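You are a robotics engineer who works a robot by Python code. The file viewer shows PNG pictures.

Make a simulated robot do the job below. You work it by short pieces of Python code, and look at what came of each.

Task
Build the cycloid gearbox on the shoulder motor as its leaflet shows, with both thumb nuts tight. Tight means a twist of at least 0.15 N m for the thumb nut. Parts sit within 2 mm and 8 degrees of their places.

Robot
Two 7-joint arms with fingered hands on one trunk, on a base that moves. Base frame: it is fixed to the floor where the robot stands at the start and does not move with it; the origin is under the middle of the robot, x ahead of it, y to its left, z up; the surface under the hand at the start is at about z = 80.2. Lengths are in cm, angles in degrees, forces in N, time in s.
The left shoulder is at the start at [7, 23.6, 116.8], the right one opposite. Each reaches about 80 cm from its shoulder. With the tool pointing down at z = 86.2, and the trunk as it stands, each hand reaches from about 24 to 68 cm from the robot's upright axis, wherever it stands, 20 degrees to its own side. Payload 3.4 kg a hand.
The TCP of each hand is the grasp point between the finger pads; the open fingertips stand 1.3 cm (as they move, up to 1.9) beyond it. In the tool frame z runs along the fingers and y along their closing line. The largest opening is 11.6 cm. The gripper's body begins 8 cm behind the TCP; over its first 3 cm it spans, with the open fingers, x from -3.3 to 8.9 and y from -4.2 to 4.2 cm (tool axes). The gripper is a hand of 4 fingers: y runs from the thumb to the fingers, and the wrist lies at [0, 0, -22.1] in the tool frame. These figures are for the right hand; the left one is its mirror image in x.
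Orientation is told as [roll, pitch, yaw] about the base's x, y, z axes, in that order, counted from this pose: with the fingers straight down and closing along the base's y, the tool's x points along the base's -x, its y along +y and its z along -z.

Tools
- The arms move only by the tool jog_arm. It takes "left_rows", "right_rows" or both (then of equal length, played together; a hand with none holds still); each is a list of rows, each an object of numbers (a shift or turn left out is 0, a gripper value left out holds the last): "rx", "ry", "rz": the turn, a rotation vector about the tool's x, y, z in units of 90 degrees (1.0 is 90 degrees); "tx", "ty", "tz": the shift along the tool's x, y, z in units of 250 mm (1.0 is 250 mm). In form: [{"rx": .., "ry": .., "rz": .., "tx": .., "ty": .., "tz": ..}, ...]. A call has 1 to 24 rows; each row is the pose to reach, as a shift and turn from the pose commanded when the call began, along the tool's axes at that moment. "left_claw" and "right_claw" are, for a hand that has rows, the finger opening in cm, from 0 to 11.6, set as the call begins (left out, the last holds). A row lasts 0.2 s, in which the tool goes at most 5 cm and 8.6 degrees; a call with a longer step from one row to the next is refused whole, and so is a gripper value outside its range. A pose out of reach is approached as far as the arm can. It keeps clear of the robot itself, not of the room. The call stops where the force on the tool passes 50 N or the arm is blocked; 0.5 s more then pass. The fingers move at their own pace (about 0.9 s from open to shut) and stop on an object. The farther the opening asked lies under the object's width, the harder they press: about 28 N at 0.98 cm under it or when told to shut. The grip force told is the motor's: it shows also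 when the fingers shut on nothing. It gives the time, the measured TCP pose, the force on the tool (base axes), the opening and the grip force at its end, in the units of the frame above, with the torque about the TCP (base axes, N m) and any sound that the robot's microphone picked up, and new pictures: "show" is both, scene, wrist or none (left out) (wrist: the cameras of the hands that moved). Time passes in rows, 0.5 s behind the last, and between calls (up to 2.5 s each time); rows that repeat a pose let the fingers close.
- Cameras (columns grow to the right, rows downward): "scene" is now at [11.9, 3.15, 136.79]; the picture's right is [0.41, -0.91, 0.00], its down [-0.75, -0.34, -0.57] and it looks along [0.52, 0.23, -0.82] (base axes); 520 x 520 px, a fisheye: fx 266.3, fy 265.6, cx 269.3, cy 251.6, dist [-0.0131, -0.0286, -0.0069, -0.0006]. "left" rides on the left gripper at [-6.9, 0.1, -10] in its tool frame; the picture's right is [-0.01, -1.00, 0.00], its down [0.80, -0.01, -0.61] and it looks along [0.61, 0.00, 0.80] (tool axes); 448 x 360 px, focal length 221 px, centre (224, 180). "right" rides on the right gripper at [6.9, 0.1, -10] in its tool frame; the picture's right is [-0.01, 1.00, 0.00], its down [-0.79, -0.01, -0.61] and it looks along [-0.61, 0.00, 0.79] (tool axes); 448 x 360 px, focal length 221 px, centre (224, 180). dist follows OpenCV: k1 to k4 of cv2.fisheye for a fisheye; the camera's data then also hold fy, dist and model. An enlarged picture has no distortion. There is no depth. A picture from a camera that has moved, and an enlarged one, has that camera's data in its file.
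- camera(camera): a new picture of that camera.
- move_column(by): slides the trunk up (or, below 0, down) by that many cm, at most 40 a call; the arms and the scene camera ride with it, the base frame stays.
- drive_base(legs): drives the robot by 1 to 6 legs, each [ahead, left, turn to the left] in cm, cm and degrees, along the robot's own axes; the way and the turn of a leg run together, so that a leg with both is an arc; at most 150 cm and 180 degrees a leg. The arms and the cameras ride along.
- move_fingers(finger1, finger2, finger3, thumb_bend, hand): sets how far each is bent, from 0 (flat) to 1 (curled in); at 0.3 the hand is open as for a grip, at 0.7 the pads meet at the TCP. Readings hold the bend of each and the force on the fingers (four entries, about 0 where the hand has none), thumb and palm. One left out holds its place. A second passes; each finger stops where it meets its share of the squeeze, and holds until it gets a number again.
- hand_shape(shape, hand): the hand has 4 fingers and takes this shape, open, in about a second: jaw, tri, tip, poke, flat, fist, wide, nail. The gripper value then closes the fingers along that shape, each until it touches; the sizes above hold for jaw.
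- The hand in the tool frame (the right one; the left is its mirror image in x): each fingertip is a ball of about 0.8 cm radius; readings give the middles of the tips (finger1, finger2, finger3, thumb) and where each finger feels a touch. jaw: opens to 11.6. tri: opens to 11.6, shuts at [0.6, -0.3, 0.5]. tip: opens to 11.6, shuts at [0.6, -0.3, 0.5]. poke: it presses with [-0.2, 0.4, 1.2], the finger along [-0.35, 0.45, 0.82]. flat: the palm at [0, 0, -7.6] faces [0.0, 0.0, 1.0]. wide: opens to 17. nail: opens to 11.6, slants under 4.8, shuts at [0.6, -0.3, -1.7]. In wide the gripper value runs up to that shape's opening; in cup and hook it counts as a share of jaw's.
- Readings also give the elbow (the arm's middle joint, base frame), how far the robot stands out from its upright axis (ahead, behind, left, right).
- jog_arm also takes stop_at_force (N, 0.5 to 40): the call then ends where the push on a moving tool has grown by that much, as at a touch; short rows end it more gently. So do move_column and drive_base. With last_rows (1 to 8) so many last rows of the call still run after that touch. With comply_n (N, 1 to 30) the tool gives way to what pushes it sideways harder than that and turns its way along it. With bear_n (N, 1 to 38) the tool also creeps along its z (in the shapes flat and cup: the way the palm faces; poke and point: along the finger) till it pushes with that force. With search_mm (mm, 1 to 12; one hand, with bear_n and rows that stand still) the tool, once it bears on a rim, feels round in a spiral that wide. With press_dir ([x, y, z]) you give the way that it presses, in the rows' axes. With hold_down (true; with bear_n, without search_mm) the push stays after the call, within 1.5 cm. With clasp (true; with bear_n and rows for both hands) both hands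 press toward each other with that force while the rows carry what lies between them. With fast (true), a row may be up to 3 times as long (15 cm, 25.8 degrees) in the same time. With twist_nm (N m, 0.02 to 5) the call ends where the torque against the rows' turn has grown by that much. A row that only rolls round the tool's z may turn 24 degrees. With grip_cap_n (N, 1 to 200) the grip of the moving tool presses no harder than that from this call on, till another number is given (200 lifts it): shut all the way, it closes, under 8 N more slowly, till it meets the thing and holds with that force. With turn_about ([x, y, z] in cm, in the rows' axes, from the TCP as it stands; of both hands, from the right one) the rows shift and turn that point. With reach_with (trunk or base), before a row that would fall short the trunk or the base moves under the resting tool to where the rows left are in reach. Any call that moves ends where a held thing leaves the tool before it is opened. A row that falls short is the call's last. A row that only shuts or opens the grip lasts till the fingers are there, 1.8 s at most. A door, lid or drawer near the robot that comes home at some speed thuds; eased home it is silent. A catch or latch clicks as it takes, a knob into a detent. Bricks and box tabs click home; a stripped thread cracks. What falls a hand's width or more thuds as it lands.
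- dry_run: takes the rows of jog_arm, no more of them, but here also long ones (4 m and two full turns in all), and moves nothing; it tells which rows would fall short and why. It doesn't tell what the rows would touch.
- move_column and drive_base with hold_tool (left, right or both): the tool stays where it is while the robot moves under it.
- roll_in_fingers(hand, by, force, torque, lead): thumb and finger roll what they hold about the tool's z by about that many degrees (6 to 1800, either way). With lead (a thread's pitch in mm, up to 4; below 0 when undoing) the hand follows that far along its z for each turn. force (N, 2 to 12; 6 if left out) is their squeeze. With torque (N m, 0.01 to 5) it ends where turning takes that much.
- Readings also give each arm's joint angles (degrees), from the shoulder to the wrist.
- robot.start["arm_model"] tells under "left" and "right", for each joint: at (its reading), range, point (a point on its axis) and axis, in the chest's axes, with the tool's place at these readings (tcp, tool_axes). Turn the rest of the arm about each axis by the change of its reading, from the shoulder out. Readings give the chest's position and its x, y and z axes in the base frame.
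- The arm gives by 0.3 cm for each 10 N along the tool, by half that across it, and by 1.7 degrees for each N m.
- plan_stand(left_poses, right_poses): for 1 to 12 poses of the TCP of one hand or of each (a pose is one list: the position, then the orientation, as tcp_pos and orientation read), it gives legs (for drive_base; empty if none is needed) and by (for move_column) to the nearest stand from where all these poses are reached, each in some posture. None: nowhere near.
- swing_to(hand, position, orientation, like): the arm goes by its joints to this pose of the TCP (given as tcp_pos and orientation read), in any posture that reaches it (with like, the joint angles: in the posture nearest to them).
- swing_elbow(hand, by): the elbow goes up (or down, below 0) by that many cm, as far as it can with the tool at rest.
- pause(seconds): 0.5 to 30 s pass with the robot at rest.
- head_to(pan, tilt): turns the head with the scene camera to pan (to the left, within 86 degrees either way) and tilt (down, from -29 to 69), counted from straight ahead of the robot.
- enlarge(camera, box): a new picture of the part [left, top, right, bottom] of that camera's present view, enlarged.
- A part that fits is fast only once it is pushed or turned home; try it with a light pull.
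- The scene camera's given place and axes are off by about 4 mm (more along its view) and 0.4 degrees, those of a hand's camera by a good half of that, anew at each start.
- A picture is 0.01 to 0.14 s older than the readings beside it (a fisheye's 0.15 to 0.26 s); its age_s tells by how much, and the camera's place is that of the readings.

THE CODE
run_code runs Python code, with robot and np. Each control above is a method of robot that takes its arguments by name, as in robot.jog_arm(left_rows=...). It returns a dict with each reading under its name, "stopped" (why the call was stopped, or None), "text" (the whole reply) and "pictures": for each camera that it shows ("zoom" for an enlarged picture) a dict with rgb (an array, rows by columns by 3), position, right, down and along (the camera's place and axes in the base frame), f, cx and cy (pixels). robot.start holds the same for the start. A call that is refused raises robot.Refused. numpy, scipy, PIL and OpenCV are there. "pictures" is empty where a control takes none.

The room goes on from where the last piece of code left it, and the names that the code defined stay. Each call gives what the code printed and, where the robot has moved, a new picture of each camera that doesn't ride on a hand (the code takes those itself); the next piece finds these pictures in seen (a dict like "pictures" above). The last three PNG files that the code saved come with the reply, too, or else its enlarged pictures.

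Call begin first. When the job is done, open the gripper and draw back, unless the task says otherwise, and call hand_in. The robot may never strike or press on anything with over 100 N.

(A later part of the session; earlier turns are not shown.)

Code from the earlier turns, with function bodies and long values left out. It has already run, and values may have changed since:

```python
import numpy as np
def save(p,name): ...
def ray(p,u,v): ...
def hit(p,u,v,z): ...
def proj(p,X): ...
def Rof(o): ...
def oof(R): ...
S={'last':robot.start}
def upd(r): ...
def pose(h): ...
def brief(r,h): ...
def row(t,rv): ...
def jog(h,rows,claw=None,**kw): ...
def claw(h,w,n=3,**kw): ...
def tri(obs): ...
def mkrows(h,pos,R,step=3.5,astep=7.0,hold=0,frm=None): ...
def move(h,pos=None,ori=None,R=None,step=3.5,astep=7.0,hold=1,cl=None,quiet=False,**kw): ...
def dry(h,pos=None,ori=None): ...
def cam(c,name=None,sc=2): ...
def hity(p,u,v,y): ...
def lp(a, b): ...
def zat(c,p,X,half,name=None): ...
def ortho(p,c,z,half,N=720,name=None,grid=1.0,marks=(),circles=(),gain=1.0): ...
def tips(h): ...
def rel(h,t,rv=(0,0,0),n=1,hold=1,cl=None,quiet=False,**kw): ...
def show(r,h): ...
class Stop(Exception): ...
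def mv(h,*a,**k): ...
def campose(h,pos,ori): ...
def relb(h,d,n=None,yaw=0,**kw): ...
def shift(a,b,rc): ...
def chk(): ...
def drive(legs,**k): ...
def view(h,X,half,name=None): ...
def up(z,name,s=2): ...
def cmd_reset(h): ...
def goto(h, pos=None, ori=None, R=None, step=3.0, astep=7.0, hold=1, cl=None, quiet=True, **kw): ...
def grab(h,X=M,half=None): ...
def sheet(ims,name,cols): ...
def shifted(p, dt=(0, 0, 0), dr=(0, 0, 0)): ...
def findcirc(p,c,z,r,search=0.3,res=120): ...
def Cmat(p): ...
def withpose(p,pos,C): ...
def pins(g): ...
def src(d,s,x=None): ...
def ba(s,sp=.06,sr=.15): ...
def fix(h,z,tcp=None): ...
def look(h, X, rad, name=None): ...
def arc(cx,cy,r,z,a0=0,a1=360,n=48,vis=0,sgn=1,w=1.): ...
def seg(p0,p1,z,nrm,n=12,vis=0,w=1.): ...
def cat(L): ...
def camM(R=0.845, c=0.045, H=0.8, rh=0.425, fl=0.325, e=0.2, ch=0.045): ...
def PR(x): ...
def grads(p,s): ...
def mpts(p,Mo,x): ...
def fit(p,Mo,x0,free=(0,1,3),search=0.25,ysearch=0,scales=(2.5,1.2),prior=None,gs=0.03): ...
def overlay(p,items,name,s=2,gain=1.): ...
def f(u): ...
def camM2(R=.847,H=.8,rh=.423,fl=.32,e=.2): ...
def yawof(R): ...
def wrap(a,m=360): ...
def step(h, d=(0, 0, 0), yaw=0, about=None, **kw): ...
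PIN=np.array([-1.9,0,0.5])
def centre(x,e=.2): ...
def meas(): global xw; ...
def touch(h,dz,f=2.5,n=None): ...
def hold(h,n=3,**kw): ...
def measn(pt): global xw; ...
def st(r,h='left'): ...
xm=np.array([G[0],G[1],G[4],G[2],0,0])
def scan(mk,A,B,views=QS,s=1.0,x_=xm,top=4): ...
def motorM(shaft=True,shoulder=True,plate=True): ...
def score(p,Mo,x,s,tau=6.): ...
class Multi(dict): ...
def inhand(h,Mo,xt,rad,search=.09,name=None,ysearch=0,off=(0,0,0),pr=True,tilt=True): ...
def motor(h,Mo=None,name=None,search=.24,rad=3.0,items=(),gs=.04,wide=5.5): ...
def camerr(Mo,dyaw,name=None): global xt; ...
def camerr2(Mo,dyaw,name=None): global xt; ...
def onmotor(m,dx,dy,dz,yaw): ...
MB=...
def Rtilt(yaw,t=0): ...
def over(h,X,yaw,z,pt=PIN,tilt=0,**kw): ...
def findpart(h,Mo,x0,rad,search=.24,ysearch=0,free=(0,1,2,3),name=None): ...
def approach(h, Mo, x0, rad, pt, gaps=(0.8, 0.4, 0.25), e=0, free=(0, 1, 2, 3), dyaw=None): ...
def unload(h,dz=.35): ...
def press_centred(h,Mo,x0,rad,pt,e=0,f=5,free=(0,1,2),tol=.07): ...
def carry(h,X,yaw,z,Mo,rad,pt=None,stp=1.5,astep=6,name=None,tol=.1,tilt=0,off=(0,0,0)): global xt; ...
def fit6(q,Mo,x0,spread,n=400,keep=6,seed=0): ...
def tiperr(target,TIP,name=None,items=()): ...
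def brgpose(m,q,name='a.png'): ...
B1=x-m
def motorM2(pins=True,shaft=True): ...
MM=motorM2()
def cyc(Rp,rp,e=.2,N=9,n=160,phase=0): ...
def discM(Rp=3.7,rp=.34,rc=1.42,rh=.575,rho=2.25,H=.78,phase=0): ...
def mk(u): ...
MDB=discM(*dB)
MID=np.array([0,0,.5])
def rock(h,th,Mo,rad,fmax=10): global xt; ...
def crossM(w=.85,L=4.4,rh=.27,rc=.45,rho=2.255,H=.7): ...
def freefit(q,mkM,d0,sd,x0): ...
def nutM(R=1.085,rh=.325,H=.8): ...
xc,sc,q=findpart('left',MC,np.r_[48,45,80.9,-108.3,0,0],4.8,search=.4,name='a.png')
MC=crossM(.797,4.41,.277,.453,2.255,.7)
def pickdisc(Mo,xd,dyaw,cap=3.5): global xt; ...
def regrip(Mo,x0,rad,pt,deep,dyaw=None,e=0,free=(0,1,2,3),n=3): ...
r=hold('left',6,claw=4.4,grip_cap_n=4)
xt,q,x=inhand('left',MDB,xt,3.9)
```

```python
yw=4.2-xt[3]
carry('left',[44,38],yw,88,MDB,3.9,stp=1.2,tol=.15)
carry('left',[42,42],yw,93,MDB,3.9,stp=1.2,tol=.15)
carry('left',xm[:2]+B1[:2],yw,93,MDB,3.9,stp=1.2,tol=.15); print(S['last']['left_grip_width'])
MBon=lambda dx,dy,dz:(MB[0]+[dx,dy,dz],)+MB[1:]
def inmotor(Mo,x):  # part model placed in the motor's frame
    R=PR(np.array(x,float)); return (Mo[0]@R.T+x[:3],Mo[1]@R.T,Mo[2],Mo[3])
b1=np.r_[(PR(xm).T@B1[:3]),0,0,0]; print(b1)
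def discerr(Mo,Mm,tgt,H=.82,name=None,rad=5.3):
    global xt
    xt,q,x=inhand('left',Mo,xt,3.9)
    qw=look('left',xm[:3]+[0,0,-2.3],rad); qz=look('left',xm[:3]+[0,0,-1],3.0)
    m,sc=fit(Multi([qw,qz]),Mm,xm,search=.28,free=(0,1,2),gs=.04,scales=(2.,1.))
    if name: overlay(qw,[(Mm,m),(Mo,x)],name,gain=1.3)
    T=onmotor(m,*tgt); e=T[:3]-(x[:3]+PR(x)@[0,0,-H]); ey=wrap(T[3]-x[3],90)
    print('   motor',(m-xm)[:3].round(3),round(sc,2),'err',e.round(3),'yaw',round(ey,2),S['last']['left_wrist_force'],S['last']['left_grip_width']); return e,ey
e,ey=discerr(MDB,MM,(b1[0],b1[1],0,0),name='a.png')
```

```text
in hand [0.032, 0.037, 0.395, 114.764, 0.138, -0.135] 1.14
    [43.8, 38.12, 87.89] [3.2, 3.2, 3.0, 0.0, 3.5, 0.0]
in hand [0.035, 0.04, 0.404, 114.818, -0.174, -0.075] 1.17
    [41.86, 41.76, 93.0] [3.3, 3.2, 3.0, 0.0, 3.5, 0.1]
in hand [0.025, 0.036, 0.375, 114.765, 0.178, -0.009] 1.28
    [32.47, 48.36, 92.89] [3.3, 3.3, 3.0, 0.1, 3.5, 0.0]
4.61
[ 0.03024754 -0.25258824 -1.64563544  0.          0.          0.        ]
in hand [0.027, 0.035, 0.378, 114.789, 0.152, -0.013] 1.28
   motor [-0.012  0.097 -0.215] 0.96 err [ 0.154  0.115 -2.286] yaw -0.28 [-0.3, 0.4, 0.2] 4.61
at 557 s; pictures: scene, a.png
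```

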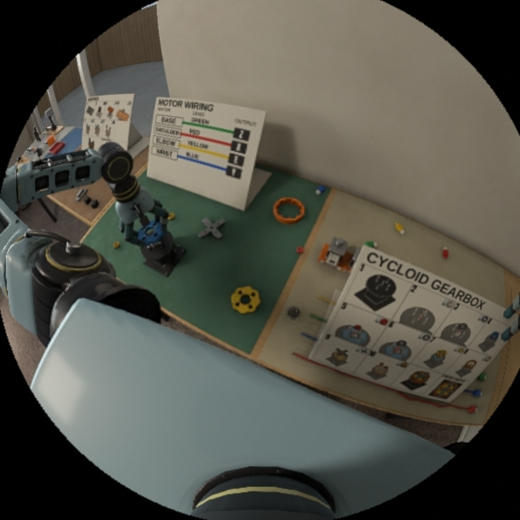

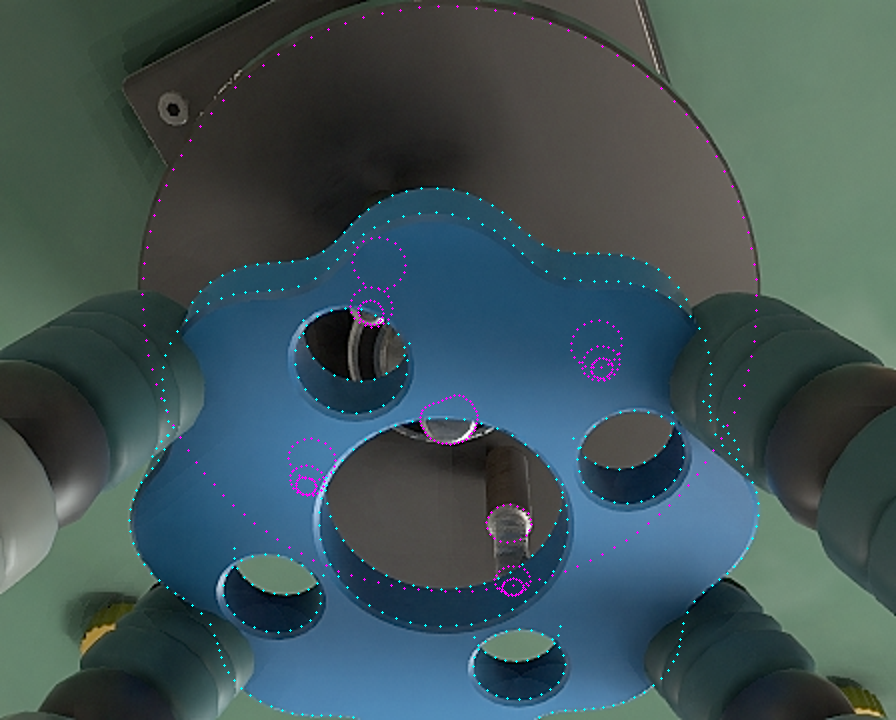

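```python
xm[2]+=.03
MM1=cat([MM,inmotor(MB,b1)])
def discerr(Mo,Mm,tgt,H=.82,name=None,rad=5.3,zfree=False,sym=90,prad=3.9):
    global xt
    xt,q,x=inhand('left',Mo,xt,prad)
    qw=look('left',xm[:3]+[0,0,-2.3],rad); qz=look('left',xm[:3]+[0,0,-1],3.0)
    m,sc=fit(Multi([qw,qz]),Mm,xm,search=.28,free=(0,1,2) if zfree else (0,1),gs=.04,scales=(2.,1.))
    if name: overlay(qw if not zfree else qz,[(Mm,m),(Mo,x)],name,gain=1.3)
    T=onmotor(m,*tgt); e=T[:3]-(x[:3]+PR(x)@[0,0,-H]); ey=wrap(T[3]-x[3],sym)
    print('   motor',(m-xm)[:3].round(3),round(sc,2),'err',e.round(3),'yaw',round(ey,2),S['last']['left_wrist_force'],S['last']['left_grip_width']); return e,ey
tg=(.015,-.22,0,0)
for g in [1.5,1.2,1.05]:
    e,ey=discerr(MDB,MM1,tg)
    step('left',[.75*e[0],.75*e[1],e[2]+g],ey if abs(ey)>.4 else 0,about=xt[:3],step=.4)
e,ey=discerr(MDB,MM1,tg,name='a.png',zfree=True)
```

```text
in hand [0.026, 0.037, 0.375, 114.837, 0.192, 0.033] 1.26
   motor [-0.044  0.053  0.   ] 0.88 err [ 0.104  0.105 -2.044] yaw -0.33 [-0.3, 0.4, 0.2] 4.61
in hand [0.026, 0.036, 0.376, 114.825, 0.172, 0.013] 1.29
   motor [-0.081  0.005  0.   ] 1.17 err [ 0.028 -0.071 -1.533] yaw -0.3 [-0.1, 0.2, -0.6] 4.61
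in hand [0.026, 0.036, 0.374, 114.827, 0.207, -0.004] 1.31
   motor [-0.008 -0.048  0.   ] 1.35 err [-0.056  0.044 -1.155] yaw -0.27 [-1.1, 0.5, -0.4] 4.61
in hand [0.025, 0.035, 0.373, 114.827, 0.207, -0.004] 1.33
   motor [-0.003  0.048  0.074] 1.37 err [-0.029  0.011 -1.124] yaw -0.31 [-0.2, -0.4, -0.8] 4.61
at 559 s; pictures: scene, a.png
```

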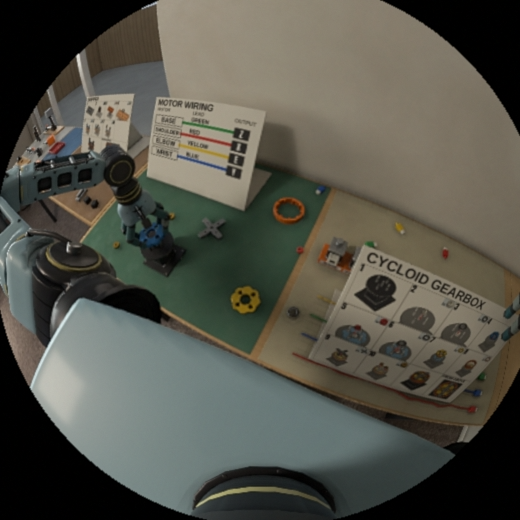

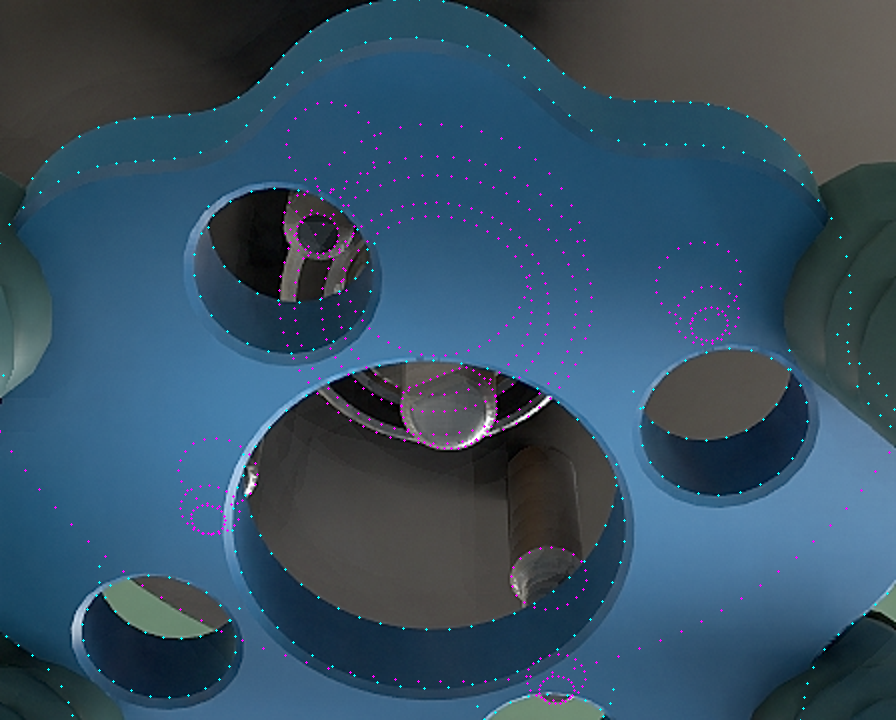

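```python
for g,ty in [(.4,-.15),(-.3,-.17),(-.55,-.19),(-1.0,-.21),(-1.45,-.23)]:
    e,ey=discerr(MDB,MM1,(.015,ty,0,0),zfree=True)
    step('left',[.6*e[0],.6*e[1],e[2]+g],ey if abs(ey)>.4 else 0,about=xt[:3],step=.15,stop_at_force=3)
e,ey=discerr(MDB,MM1,(b1[0],b1[1],0,0),name='a.png',zfree=True)
```

```text
in hand [0.025, 0.035, 0.372, 114.826, 0.225, -0.018] 1.32
   motor [-0.003  0.05   0.072] 1.36 err [-0.034  0.082 -1.126] yaw -0.31 [-0.2, -0.4, -0.8] 4.61
in hand [0.026, 0.035, 0.373, 114.823, 0.192, -0.023] 1.37
   motor [-0.08   0.036 -0.035] 1.72 err [ 0.065  0.136 -0.427] yaw -0.32 [0.5, 0.7, -0.5] 4.61
in hand [0.026, 0.035, 0.375, 114.803, 0.115, -0.063] 1.39
   motor [-0.041 -0.049 -0.054] 1.92 err [-0.026 -0.033  0.288] yaw -0.26 [-0.1, 0.8, -1.1] 4.61
in hand [0.027, 0.035, 0.375, 114.828, 0.161, -0.075] 1.37
   motor [0.078 0.033 0.063] 2.0 err [ 0.075 -0.049  0.585] yaw -0.34 [-0.1, -0.7, -0.4] 4.61
in hand [0.026, 0.033, 0.373, 114.799, 0.122, -0.06] 1.32
   motor [-0.026  0.021  0.029] 2.14 err [-0.063 -0.06   1.087] yaw -0.29 [0.1, -0.5, -0.2] 4.61
in hand [0.02, 0.037, 0.359, 114.693, 0.287, -0.154] 1.34
   motor [-0.07   0.032 -0.064] 2.19 err [ 0.002 -0.018  1.43 ] yaw -0.2 [0.5, -0.1, 0.4] 4.62
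at 565 s; pictures: scene, a.png
```

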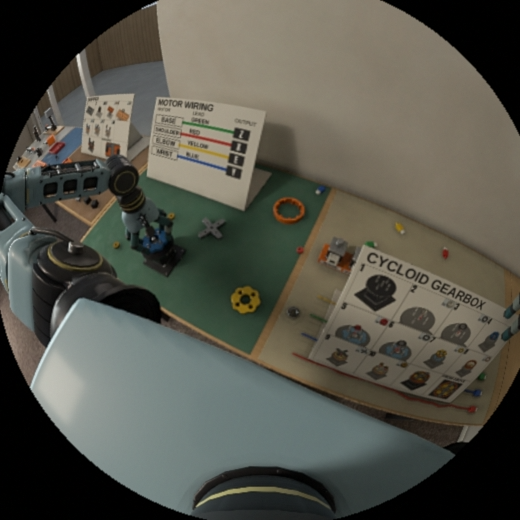

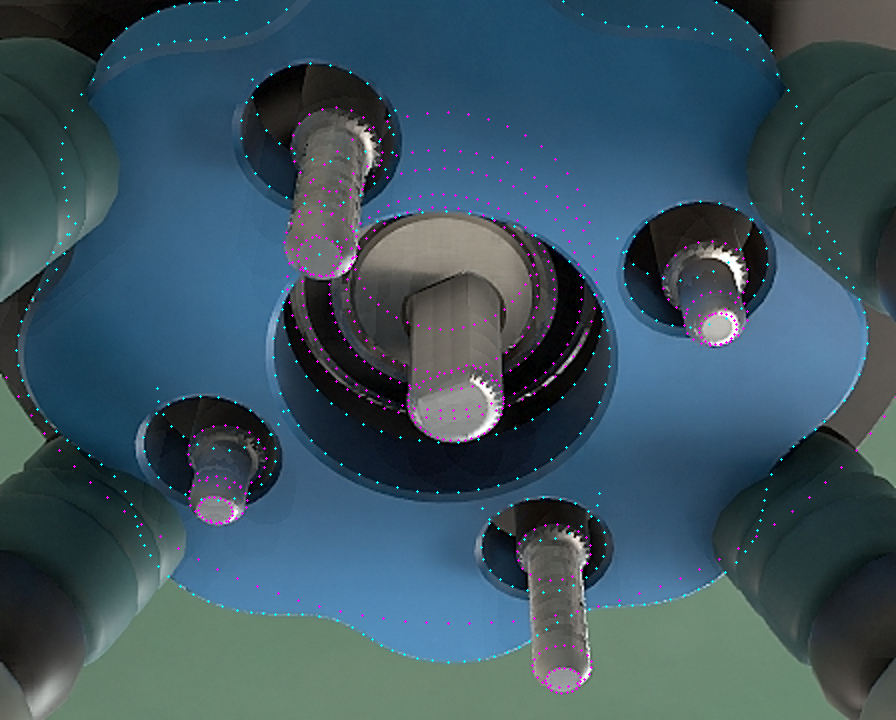

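```python
try:
    step('left',[0,0,-.45],step=.08,stop_at_force=3)
    e,ey=discerr(MDB,MM1,(b1[0],b1[1],0,0),zfree=True)
    step('left',[.4*e[0],.4*e[1],-.3],step=.08,stop_at_force=3)
except Stop as s: print(s)
e,ey=discerr(MDB,MM1,(b1[0],b1[1],0,0),name='a.png',zfree=True); st(S['last'])
```

```text
in hand [0.024, 0.035, 0.364, 114.763, 0.187, 0.013] 1.32
   motor [-0.009 -0.015 -0.038] 2.33 err [-0.042 -0.042  1.875] yaw -0.21 [-0.5, 0.5, 0.2] 4.62
in hand [0.019, 0.043, 0.36, 114.797, 0.25, -0.006] 1.34
   motor [ 0.044  0.012 -0.083] 2.18 err [ 0.122 -0.014  2.104] yaw -0.27 [0.4, 0.7, 0.1] 4.62
z 88.65 Fz [0.4, 0.7, 0.1] w 4.62 gf 3.5 ff [3.3, 3.1, 3.1, 0.0, 3.5, 0.0] 
   tips [[-1.92, 3.22, 0.47], [2.01, 3.08, 0.5], [1.94, -3.25, 0.5], [-1.89, -3.05, 0.48]] 
   touch [[-1.82, 2.9, 0.51], [1.81, 2.78, 0.43], [1.74, -2.92, 0.48], [-1.8, -2.68, 0.33]]
at 568 s; pictures: scene, a.png
```

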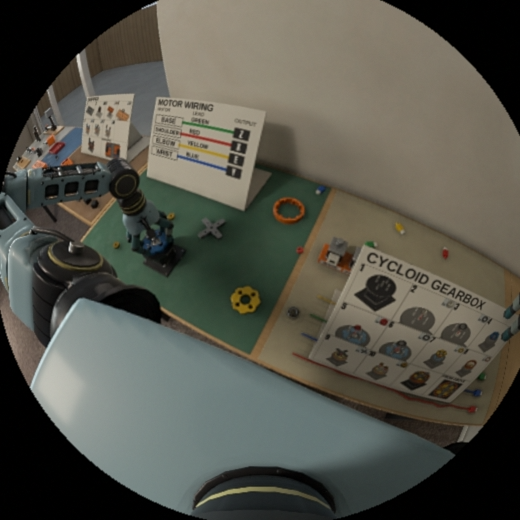

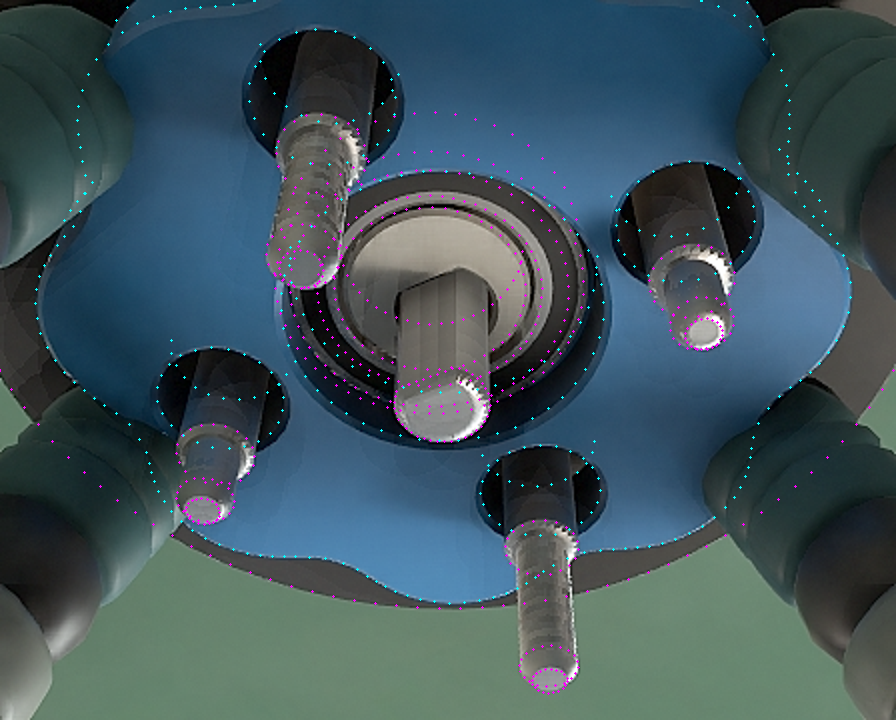

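```python
step('left',[.05,0,0]); r=touch('left',.5,f=2.5)
r=hold('left',5,claw=6.6)
cmd_reset('left'); step('left',[0,0,5],step=1)
m,sc,q=motor('left',search=.28); qw=look('left',xm[:3]+[0,0,-1.7],4.2)
x,sc=fit(qw,MDB,onmotor(m,0,-.22,-1.73,0),search=.09,free=(0,1,2,3,4,5)); print('blue',(x-m).round(3),sc); XBLUE=x-m
xb_,sc=fit(q,MB,onmotor(m,0,-.22,-1.65,0),search=.09,free=(0,1,2,4,5)); print('brg',(xb_-m).round(3),sc)
overlay(qw,[(MDB,x),(MB,xb_)],'a.png',gain=1.2)
```

```text
t 569.6 stop stopped in row 5 (left hand): the force on the tool changed by as much as was asked; the commanded pose now lies on the row's line, as far along as the tool got pos [32.61, 48.34, 88.61] ori [0.1, -0.1, -110.3] F [-0.2, 1.0, -0.4] T [0.0, -0.02, 0.01] w 4.62 gf 3.4
blue [ 0.06  -0.179 -1.816  0.121  0.044  0.035] 1.6156733234076825
brg [ 0.041 -0.248 -1.647  0.     0.217  1.237] 1.671771755289418
at 573 s; pictures: scene, a.png
```

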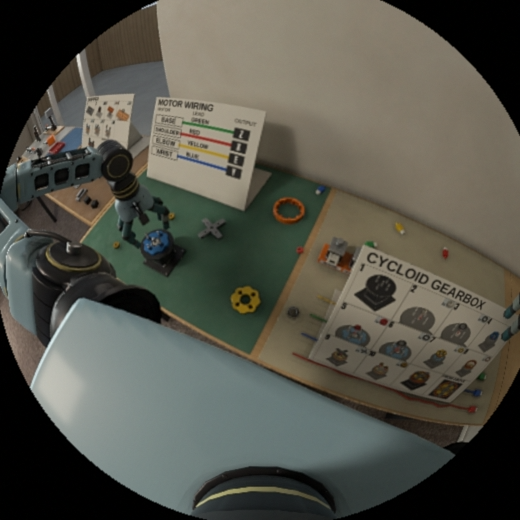

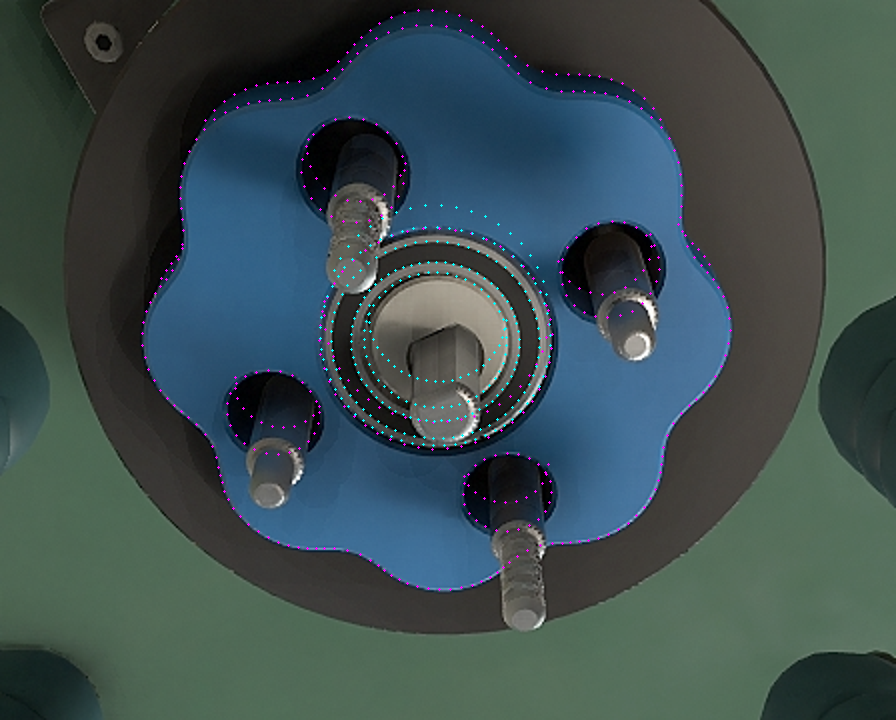

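```python
r=over('left',[40,38],-130,97,pt=[0,0,0],cl=4)
r=over('left',[52.5,19],-200,96); print(r['left_elbow'],r['left_joint angles'])
r=over('left',[52.8,17.6],-200,90)
q=look('left',[52.8,17.2,81],1.6,'a.png'); ortho(q,[52.8,17.2],81.03,1.6,name='b.png',grid=.5,gain=1.3); qr=q
cam('left','c.png')
```

```text
[33.67, 40.1, 111.99] [62.4, 36.2, -60.0, 96.3, 68.7, -103.9, -57.8]
at 579 s; pictures: scene, a.png, b.png, c.png
```

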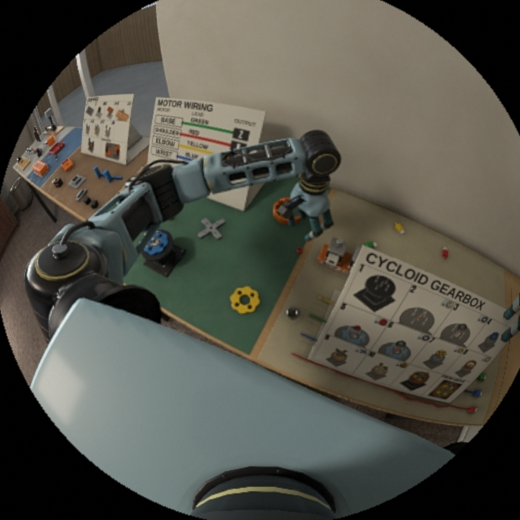

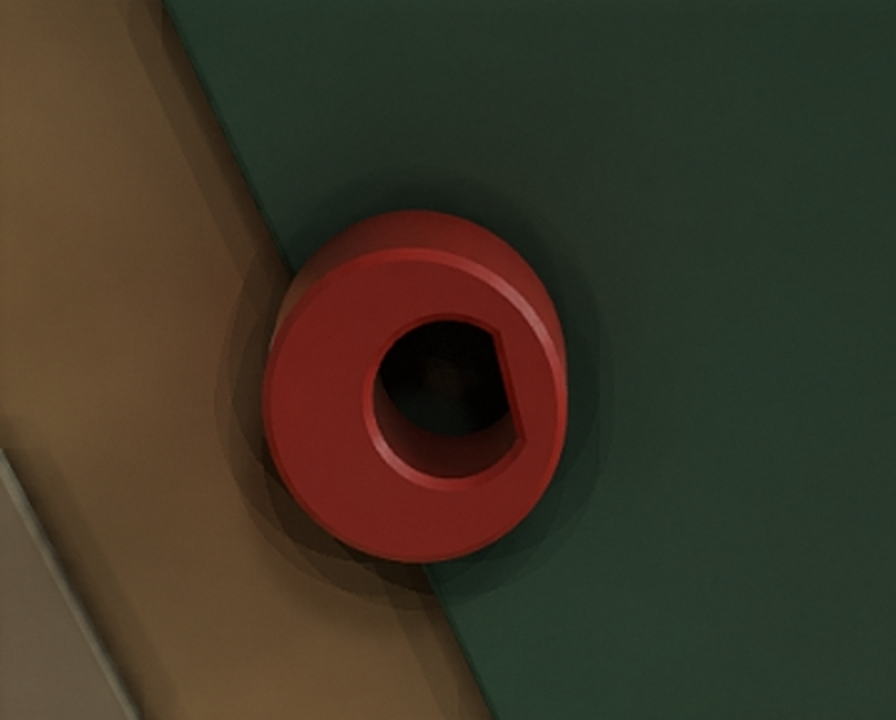

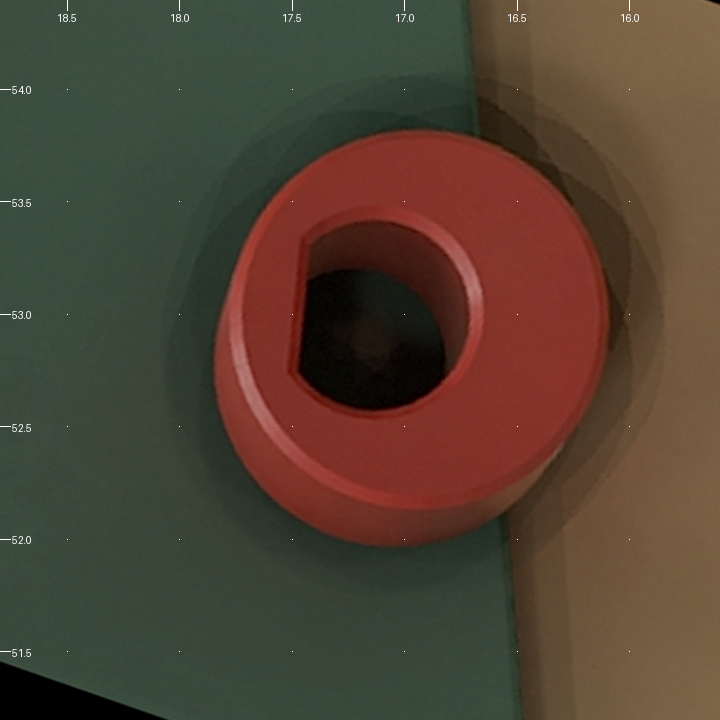

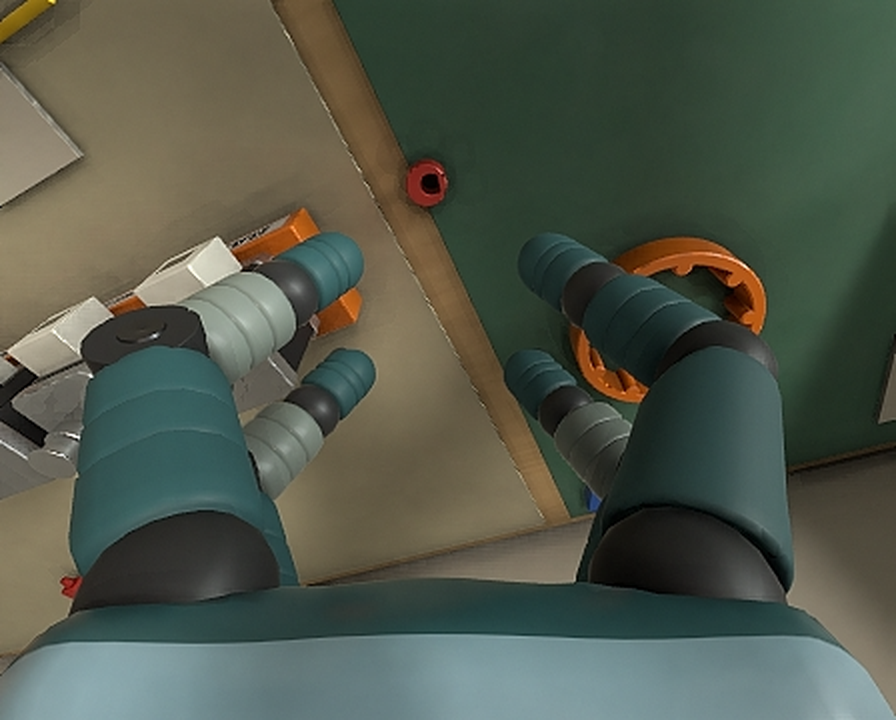

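```python
MR=camM2(e=-.2)
xr,sc=fit(qr,MR,[53.0,17.14,81.03,86,0,0],search=.06,free=(0,1,2,3)); print(xr.round(3),sc)
xr[2]=81.03
r=over('left',centre(xr,-.2),-100,90,cl=2.4)
cam('left','a.png')
r=over('left',centre(xr,-.2),-100,83,tilt=.7,step=1,stop_at_force=3)
x=approach('left',MR,xr,1.4,PIN,gaps=(.9,.55,.4),e=-.2)
x=press_centred('left',MR,x,1.4,PIN,e=-.2,f=4,free=(0,1,2,3))
r=hold('left',6,claw=1.3,grip_cap_n=1.8,bear_n=4); st(r)
r=hold('left',6,bear_n=6); st(r)
rel_=wrap(x[3]+100); xt,q,x=inhand('left',MR,np.r_[-1.9-.2*np.cos(np.radians(rel_)),.2*np.sin(np.radians(rel_)),.6,rel_,.7,0],1.4,search=.21,name='b.png')
```

```text
[53.015 17.126 80.963 84.924  0.     0.   ] 1.5655778265392044
  off [-0.054 -0.066  1.701] 0 1.51
  off [ 0.018 -0.032  0.761] 0 1.48
  off [0.011 0.001 0.476] 0 1.5
  off [ 0.021 -0.006  0.473] 0 1.5
t 589.7 stop stopped in row 7 (left hand): the force on the tool changed by as much as was asked; the commanded pose now lies on the row's line, as far along as the tool got pos [53.34, 18.89, 81.58] ori [0.1, 0.5, -99.9] F [0.8, -0.2, -0.3] T [0.0, 0.02, -0.01] w 2.49 gf 0.0
  pressed [-0.109  0.058  0.141] tool [ 0.039 -0.118 -0.141] 1.55
z 81.61 Fz [-1.12, -0.12, 3.51] w 1.61 gf 1.3 ff [0.9, 0.1, 0.1, 0.1, 4.4, 0.1] 
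   tips [[-1.91, 1.65, 0.37], [1.94, 1.39, 0.33], [1.95, -1.3, 0.42], [-1.89, -1.55, 0.33]] 
   touch [[-1.89, 0.92, 0.54], None, None, [-2.04, -1.56, 1.21]]
z 81.65 Fz [-1.81, 0.15, 5.8] w 1.61 gf 1.9 ff [1.1, 0.0, 0.0, 0.0, 6.5, 0.0] 
   tips [[-1.91, 1.65, 0.37], [1.94, 1.39, 0.33], [1.95, -1.3, 0.42], [-1.89, -1.55, 0.33]] 
   touch [[-1.92, 0.89, 0.54], None, None, [-2.08, -1.5, 1.13]]
in hand [-1.684, 0.035, 0.599, -176.413, 0.129, 0.203] 1.42
at 595 s; pictures: scene, a.png, b.png
```

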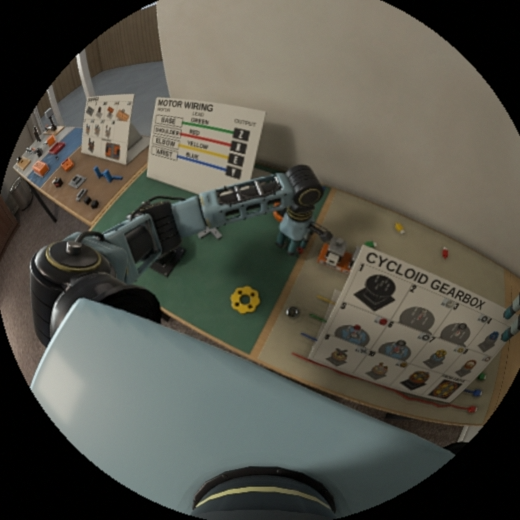

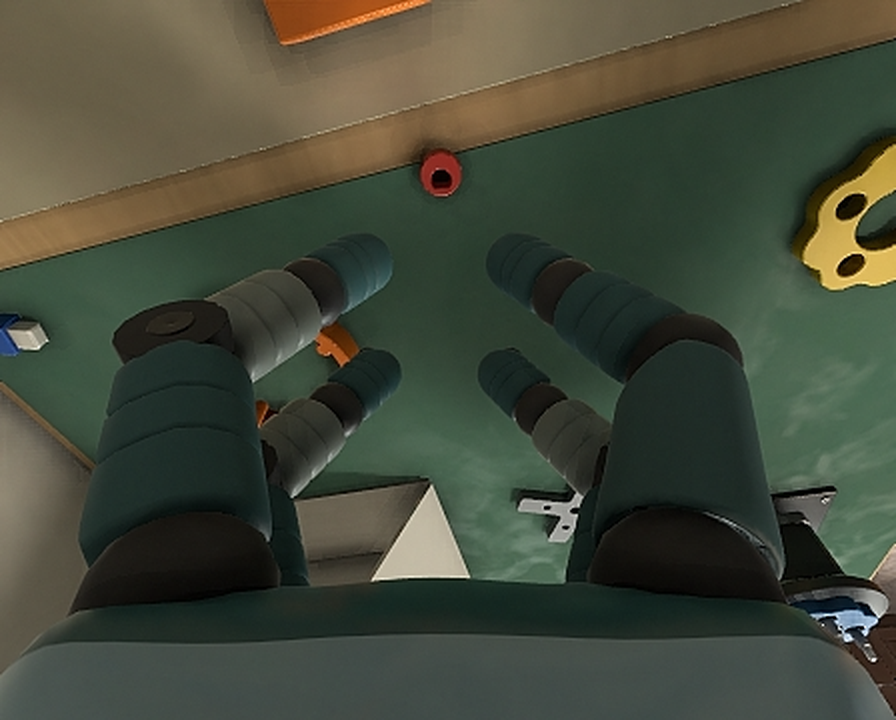

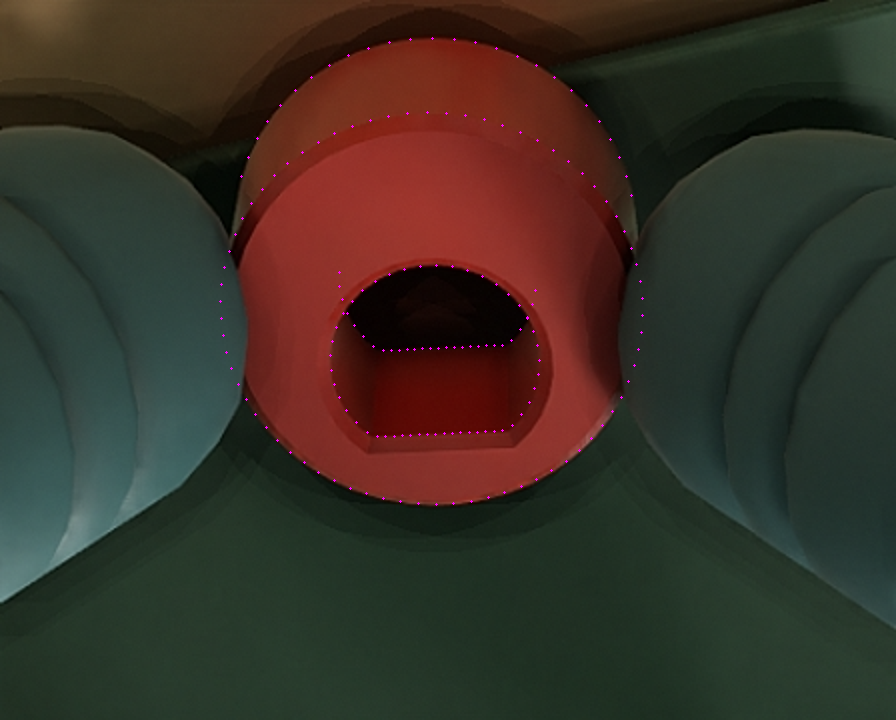

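```python
unload('left',.75); r=hold('left',2); st(r); print(r['left_elbow'])
xt,q,x=inhand('left',MR,xt,1.4); cmd_reset('left')
def outer(xt,e): 
    a=np.radians(xt[3]); return xt[:3]+e*np.array([-np.cos(a),np.sin(a),0])
carry('left',[51,28],-110,82.05,MR,1.4,stp=1.2,tilt=.7)
carry('left',[49,36.5],-156.6,82.05,MR,1.4,stp=1.2,tilt=.7)
PED=xc[:2]+3.2*np.array([np.cos(np.radians(xc[3]+180)),np.sin(np.radians(xc[3]+180))]); print(PED,outer(xt,-.2))
carry('left',[49,37],-156.6,82.75,MR,1.4,stp=1.2,tilt=.7)
carry('left',PED,-156.6,82.75,MR,1.4,stp=1.2,tilt=.7,pt=outer(xt,-.2))
cam('left','a.png')
```

```text
z 82.03 Fz [0.18, -0.34, 0.05] w 1.55 gf 1.4 ff [1.1, 0.1, 0.1, 0.0, 1.0, 0.0] 
   tips [[-1.91, 1.65, 0.37], [1.94, 1.39, 0.33], [1.95, -1.3, 0.42], [-1.89, -1.55, 0.33]] 
   touch [[-1.89, 0.9, 0.53], None, None, [-1.75, -0.83, 0.49]]
[29.55, 38.25, 104.25]
in hand [-1.689, 0.045, 0.615, -176.778, 0.281, 0.963] 1.32
in hand [-1.69, 0.045, 0.622, -176.872, 0.308, 1.103] 1.27
    [51.37, 29.63, 82.16] [1.1, 0.0, 0.1, 0.0, 1.2, 0.1]
in hand [-1.691, 0.045, 0.622, -176.736, 0.32, 1.178] 1.14
    [50.42, 37.22, 82.08] [1.1, 0.0, 0.1, 0.0, 1.0, 0.0]
[49.0476309 47.8720203] [-1.89064795  0.05591351  0.62206655]
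in hand [-1.69, 0.045, 0.624, -176.305, 0.335, 1.285] 1.12
    [50.6, 37.72, 82.85] [1.1, 0.0, 0.0, 0.0, 1.2, 0.0]
in hand [-1.687, 0.05, 0.64, -177.142, 0.282, 1.59] 1.22
    [50.77, 48.68, 83.02] [1.0, 0.0, 0.1, 0.1, 1.0, 0.1]
at 604 s; pictures: scene, a.png
```

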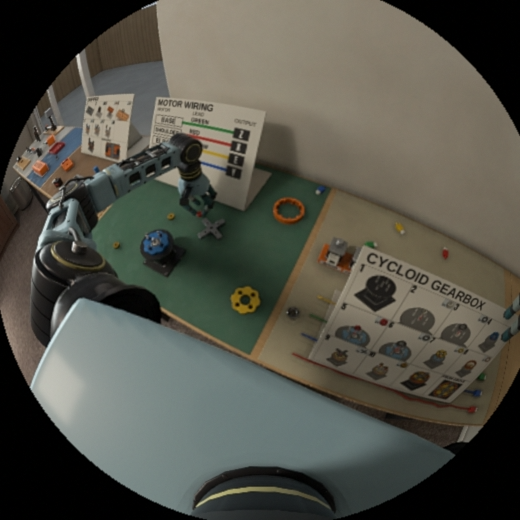

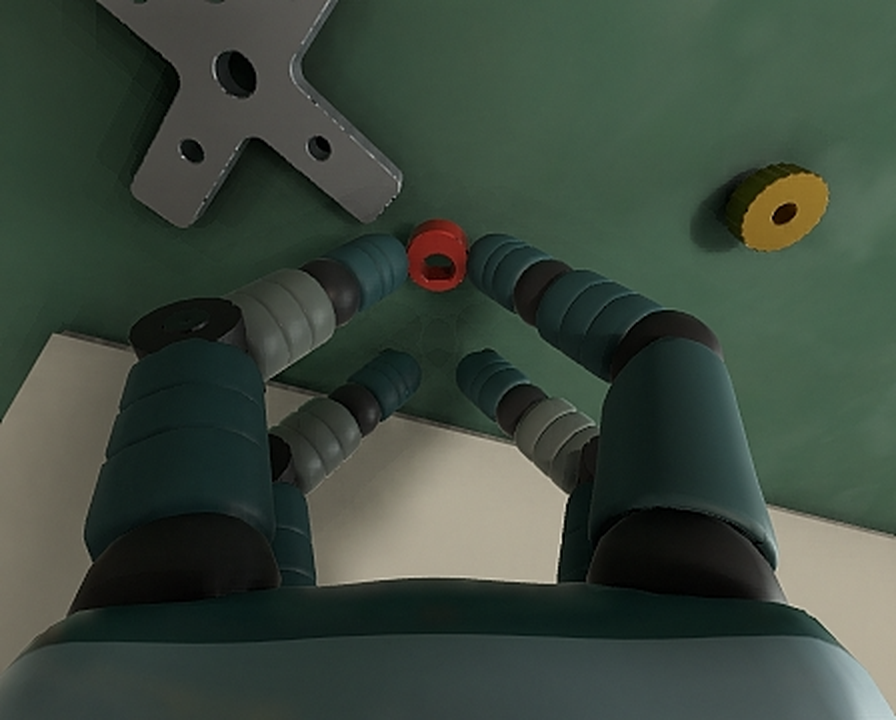

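```python
p=fix('left',cam('left')); c=hit(p,235/2,73/2,80.95); print(c)
xc,sc,q=findpart('left',MC,np.r_[c[:2],80.95,-108,0,0],5,search=.2,ysearch=8); print(xc.round(2),sc)
PED=xc[:2]+3.2*np.array([np.cos(np.radians(xc[3]+180)),np.sin(np.radians(xc[3]+180))])
ywp=xc[3]+135-xt[3]-360; print(PED,ywp)
carry('left',PED,wrap(ywp),82.7,MR,1.4,stp=1,tilt=.7,pt=outer(xt,-.2))
def partoff(Mo,x0,rad,ptool,tgt):
    x,sc,q=findpart('left',Mo,x0,rad,free=(0,1,3)); p,R=q['tool']; e=x[:3]+PR(x)@tgt-(p+R@ptool); print('  err',e.round(2),round(sc,2)); return e
e=partoff(MC,xc,5,outer(xt,-.2),[-3.2,0,0]); step('left',[.8*e[0],.8*e[1],0])
e=partoff(MC,xc,5,outer(xt,-.2),[-3.2,0,0])
up(look('left',np.r_[PED,81.5],3),'a.png')
```

```text
[47.23731712 42.08737992 80.95      ]
[  47.25   42.13   80.97 -109.75    0.      0.  ] 1.1514049804467303
[48.33377137 45.13780344] -157.6080854650197
in hand [-1.686, 0.052, 0.638, -177.144, 0.226, 1.567] 1.17
    [49.95, 45.89, 82.82] [1.0, 0.0, 0.0, 0.0, 0.9, 0.0]
  err [ 0.02 -0.14 -1.17] 1.67
  err [ 0.04 -0.12 -1.16] 1.66
at 605 s; pictures: scene, a.png
```

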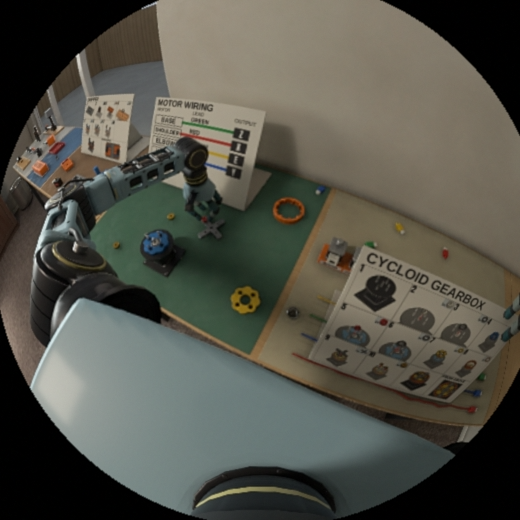

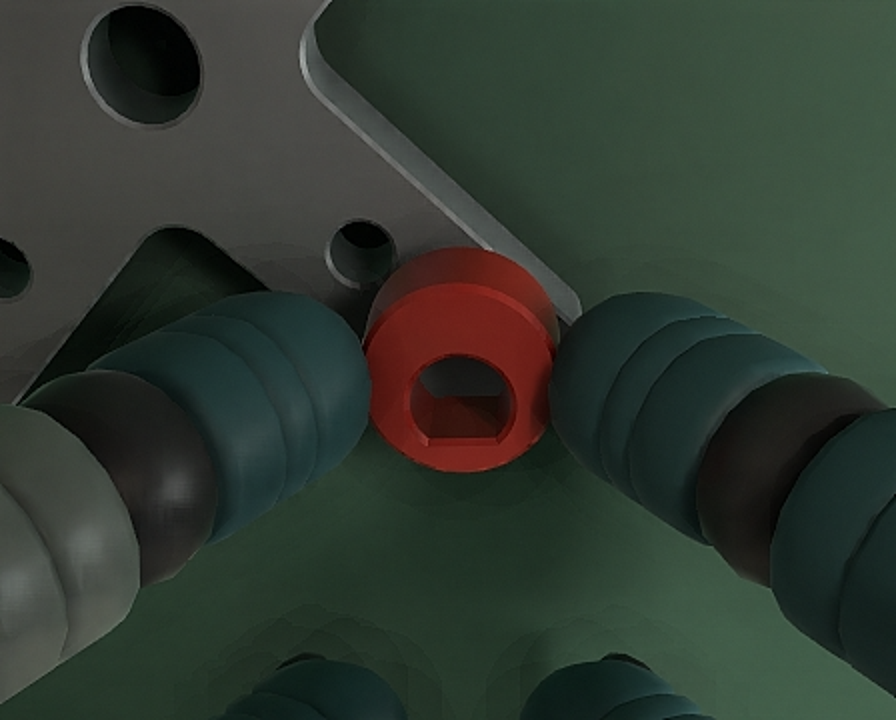

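```python
step('left',[.02,-.05,-.3],step=.1)
r=hold('left',4,claw=2.6)
step('left',[0,0,1.5],step=.7)
xr=np.r_[PED,81.85,xc[3]+135,0,0]
over('left',PED,xc[3],84.0)
xr,sc,q=findpart('left',MR,xr,1.6,search=.4,ysearch=8,name='a.png'); print(xr.round(2),sc)
x=approach('left',MR,xr,1.4,PIN,gaps=(.7,.2),e=-.2,dyaw=135)
x=regrip(MR,x,1.4,PIN,.24,dyaw=135,e=-.2,n=4)
r=hold('left',7,claw=1.2,grip_cap_n=3); st(r)
xt,q,x=inhand('left',MR,np.r_[-1.9-.14,.14,.26,135,0,0],1.4,search=.21)
step('left',[0,0,.6],hold=2); st(S['last']); xt,q,x=inhand('left',MR,xt,1.4,name='b.png')
```

```text
[48.49 45.17 81.94 26.2   0.    0.  ] 1.3416621727681806
  off [-0.055  0.196  1.754] -0.2 1.35
  off [0.102 0.152 0.656] 0.0 1.31
  off [0.007 0.058 0.275] -0.2 1.33
  off [0.002 0.056 0.525] -0.2 1.31
  off [ 0.078 -0.085  0.133] 0.1 1.37
  off [-0.017  0.045  0.032] 0.3 1.33
z 82.18 Fz [-0.05, -0.01, -0.05] w 1.44 gf 3.3 ff [2.6, 0.0, 0.1, 0.1, 2.6, 0.0] 
   tips [[-1.93, 1.51, 0.41], [1.87, 1.04, 0.32], [1.87, -1.14, 0.27], [-1.89, -1.46, 0.4]] 
   touch [[-1.93, 0.81, 0.42], None, None, [-1.85, -0.76, 0.41]]
in hand [-1.81, 0.122, 0.238, 134.783, -0.043, -0.964] 1.3
z 82.67 Fz [0.21, -0.03, 0.04] w 1.44 gf 3.1 ff [2.7, 0.0, 0.0, 0.1, 2.7, 0.1] 
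   tips [[-1.93, 1.51, 0.41], [1.87, 1.04, 0.32], [1.87, -1.14, 0.27], [-1.89, -1.46, 0.4]] 
   touch [[-1.94, 0.84, 0.47], None, None, [-1.89, -0.79, 0.34]]
in hand [-1.812, 0.123, 0.231, 134.916, -0.004, -0.872] 1.19
at 617 s; pictures: scene, a.png, b.png
```

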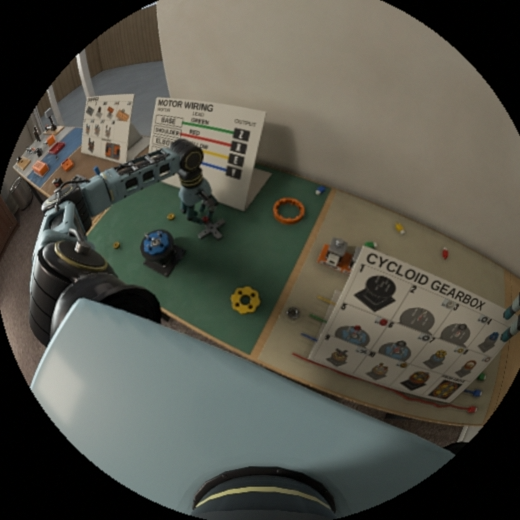

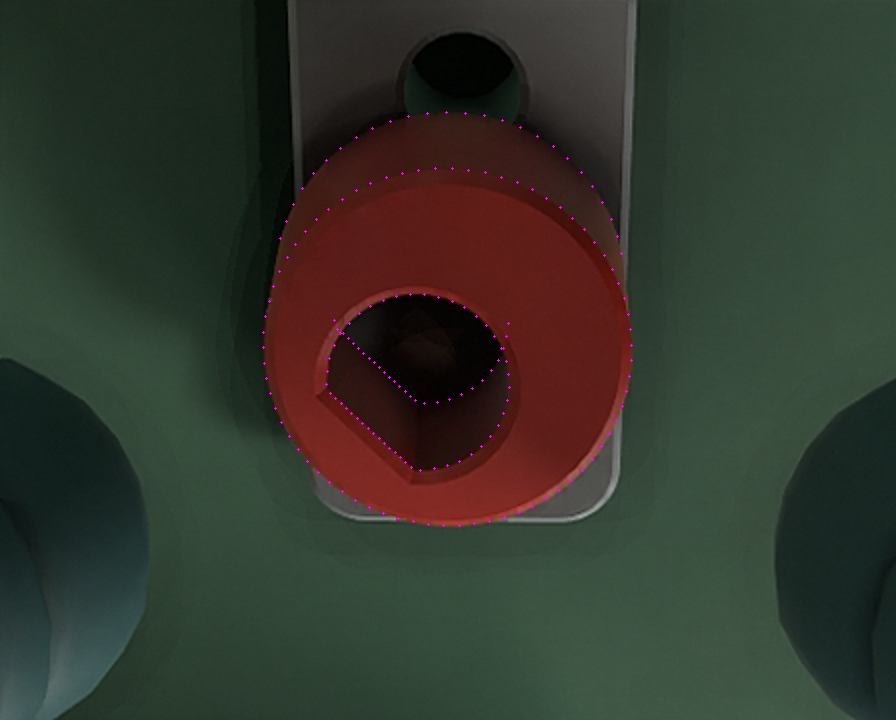

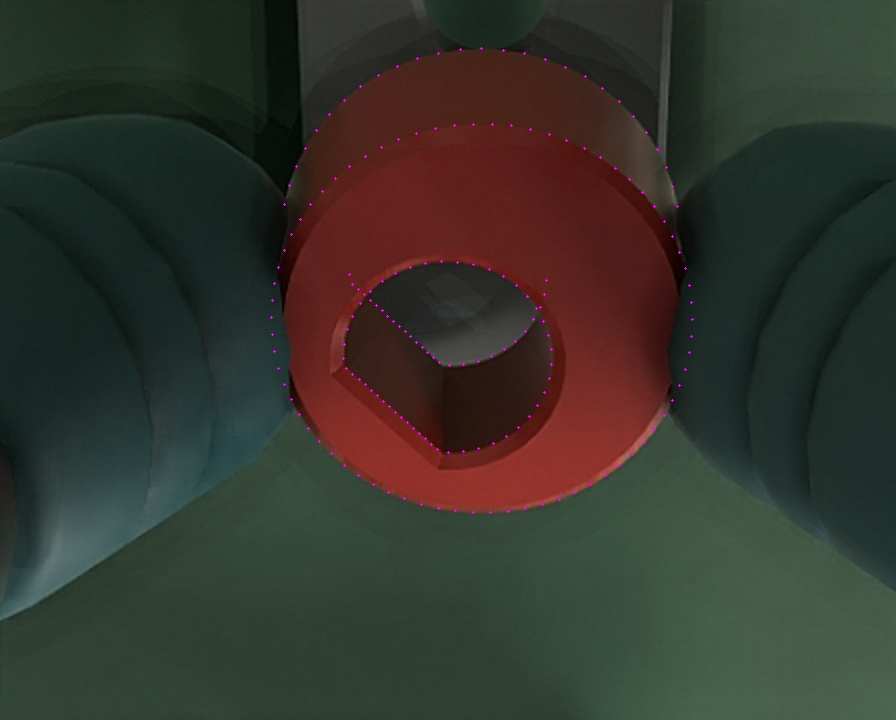

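```python
carry('left',[45,45],-130,93,MR,1.4,stp=1.5)
carry('left',[42,46],-220.8,93,MR,1.4,stp=1.5)
carry('left',xm,-220.8,93,MR,1.4,stp=1.5); print(S['last']['left_joint angles'])
MM0=MM
MM=cat([MM0,inmotor(MB,b1)])
for gap in [1.0,.5,.3,.2]:
    e,et,ey=camerr2(MR,-90)
    step('left',[.7*e[0],.7*e[1],e[2]+gap],ey if abs(ey)>1 else 0,about=xt[:3],step=.5)
e,et,ey=camerr2(MR,-90,'a.png')
```

```text
in hand [-1.805, 0.126, 0.251, 134.347, -0.242, -0.877] 1.29
    [46.02, 46.47, 93.08] [2.7, 0.1, 0.0, 0.0, 2.7, 0.0]
in hand [-1.81, 0.128, 0.236, 134.522, -0.162, -0.783] 1.5
    [43.4, 44.96, 93.12] [2.6, 0.1, 0.0, 0.0, 2.7, 0.0]
in hand [-1.81, 0.123, 0.239, 134.459, -0.09, -0.786] 1.48
    [33.93, 47.59, 93.25] [2.7, 0.0, 0.0, 0.1, 2.8, 0.0]
[32.1, 116.9, -58.2, 126.8, 95.6, -58.8, -114.6]
in hand [-1.807, 0.126, 0.247, 134.397, -0.103, -0.724] 1.46
   motor [0.014 0.116 0.039 0.056] 1.85  err [ 0.128  0.074 -2.624] top [0.122 0.069] yaw 0.7
in hand [-1.81, 0.126, 0.24, 134.377, -0.047, -0.565] 1.5
   motor [0.061 0.139 0.046 0.024] 1.92  err [ 0.072 -0.157 -0.986] top [ 0.066 -0.158] yaw 0.7
in hand [-1.809, 0.127, 0.24, 134.39, -0.08, -0.686] 1.54
   motor [ 0.01   0.008  0.004 -0.039] 1.91  err [-0.039 -0.113 -0.507] top [-0.046 -0.116] yaw 0.6
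in hand [-1.81, 0.123, 0.237, 134.454, -0.118, -0.785] 1.51
   motor [-0.084  0.074  0.061 -0.009] 1.92  err [ 0.032 -0.04  -0.312] top [ 0.023 -0.043] yaw 0.5
in hand [-1.813, 0.124, 0.232, 134.144, -0.033, -0.758] 1.51
   motor [-0.009  0.083  0.014 -0.   ] 1.99  err [-0.006  0.053 -0.256] top [-0.015  0.049] yaw 0.8
at 628 s; pictures: scene, a.png
```

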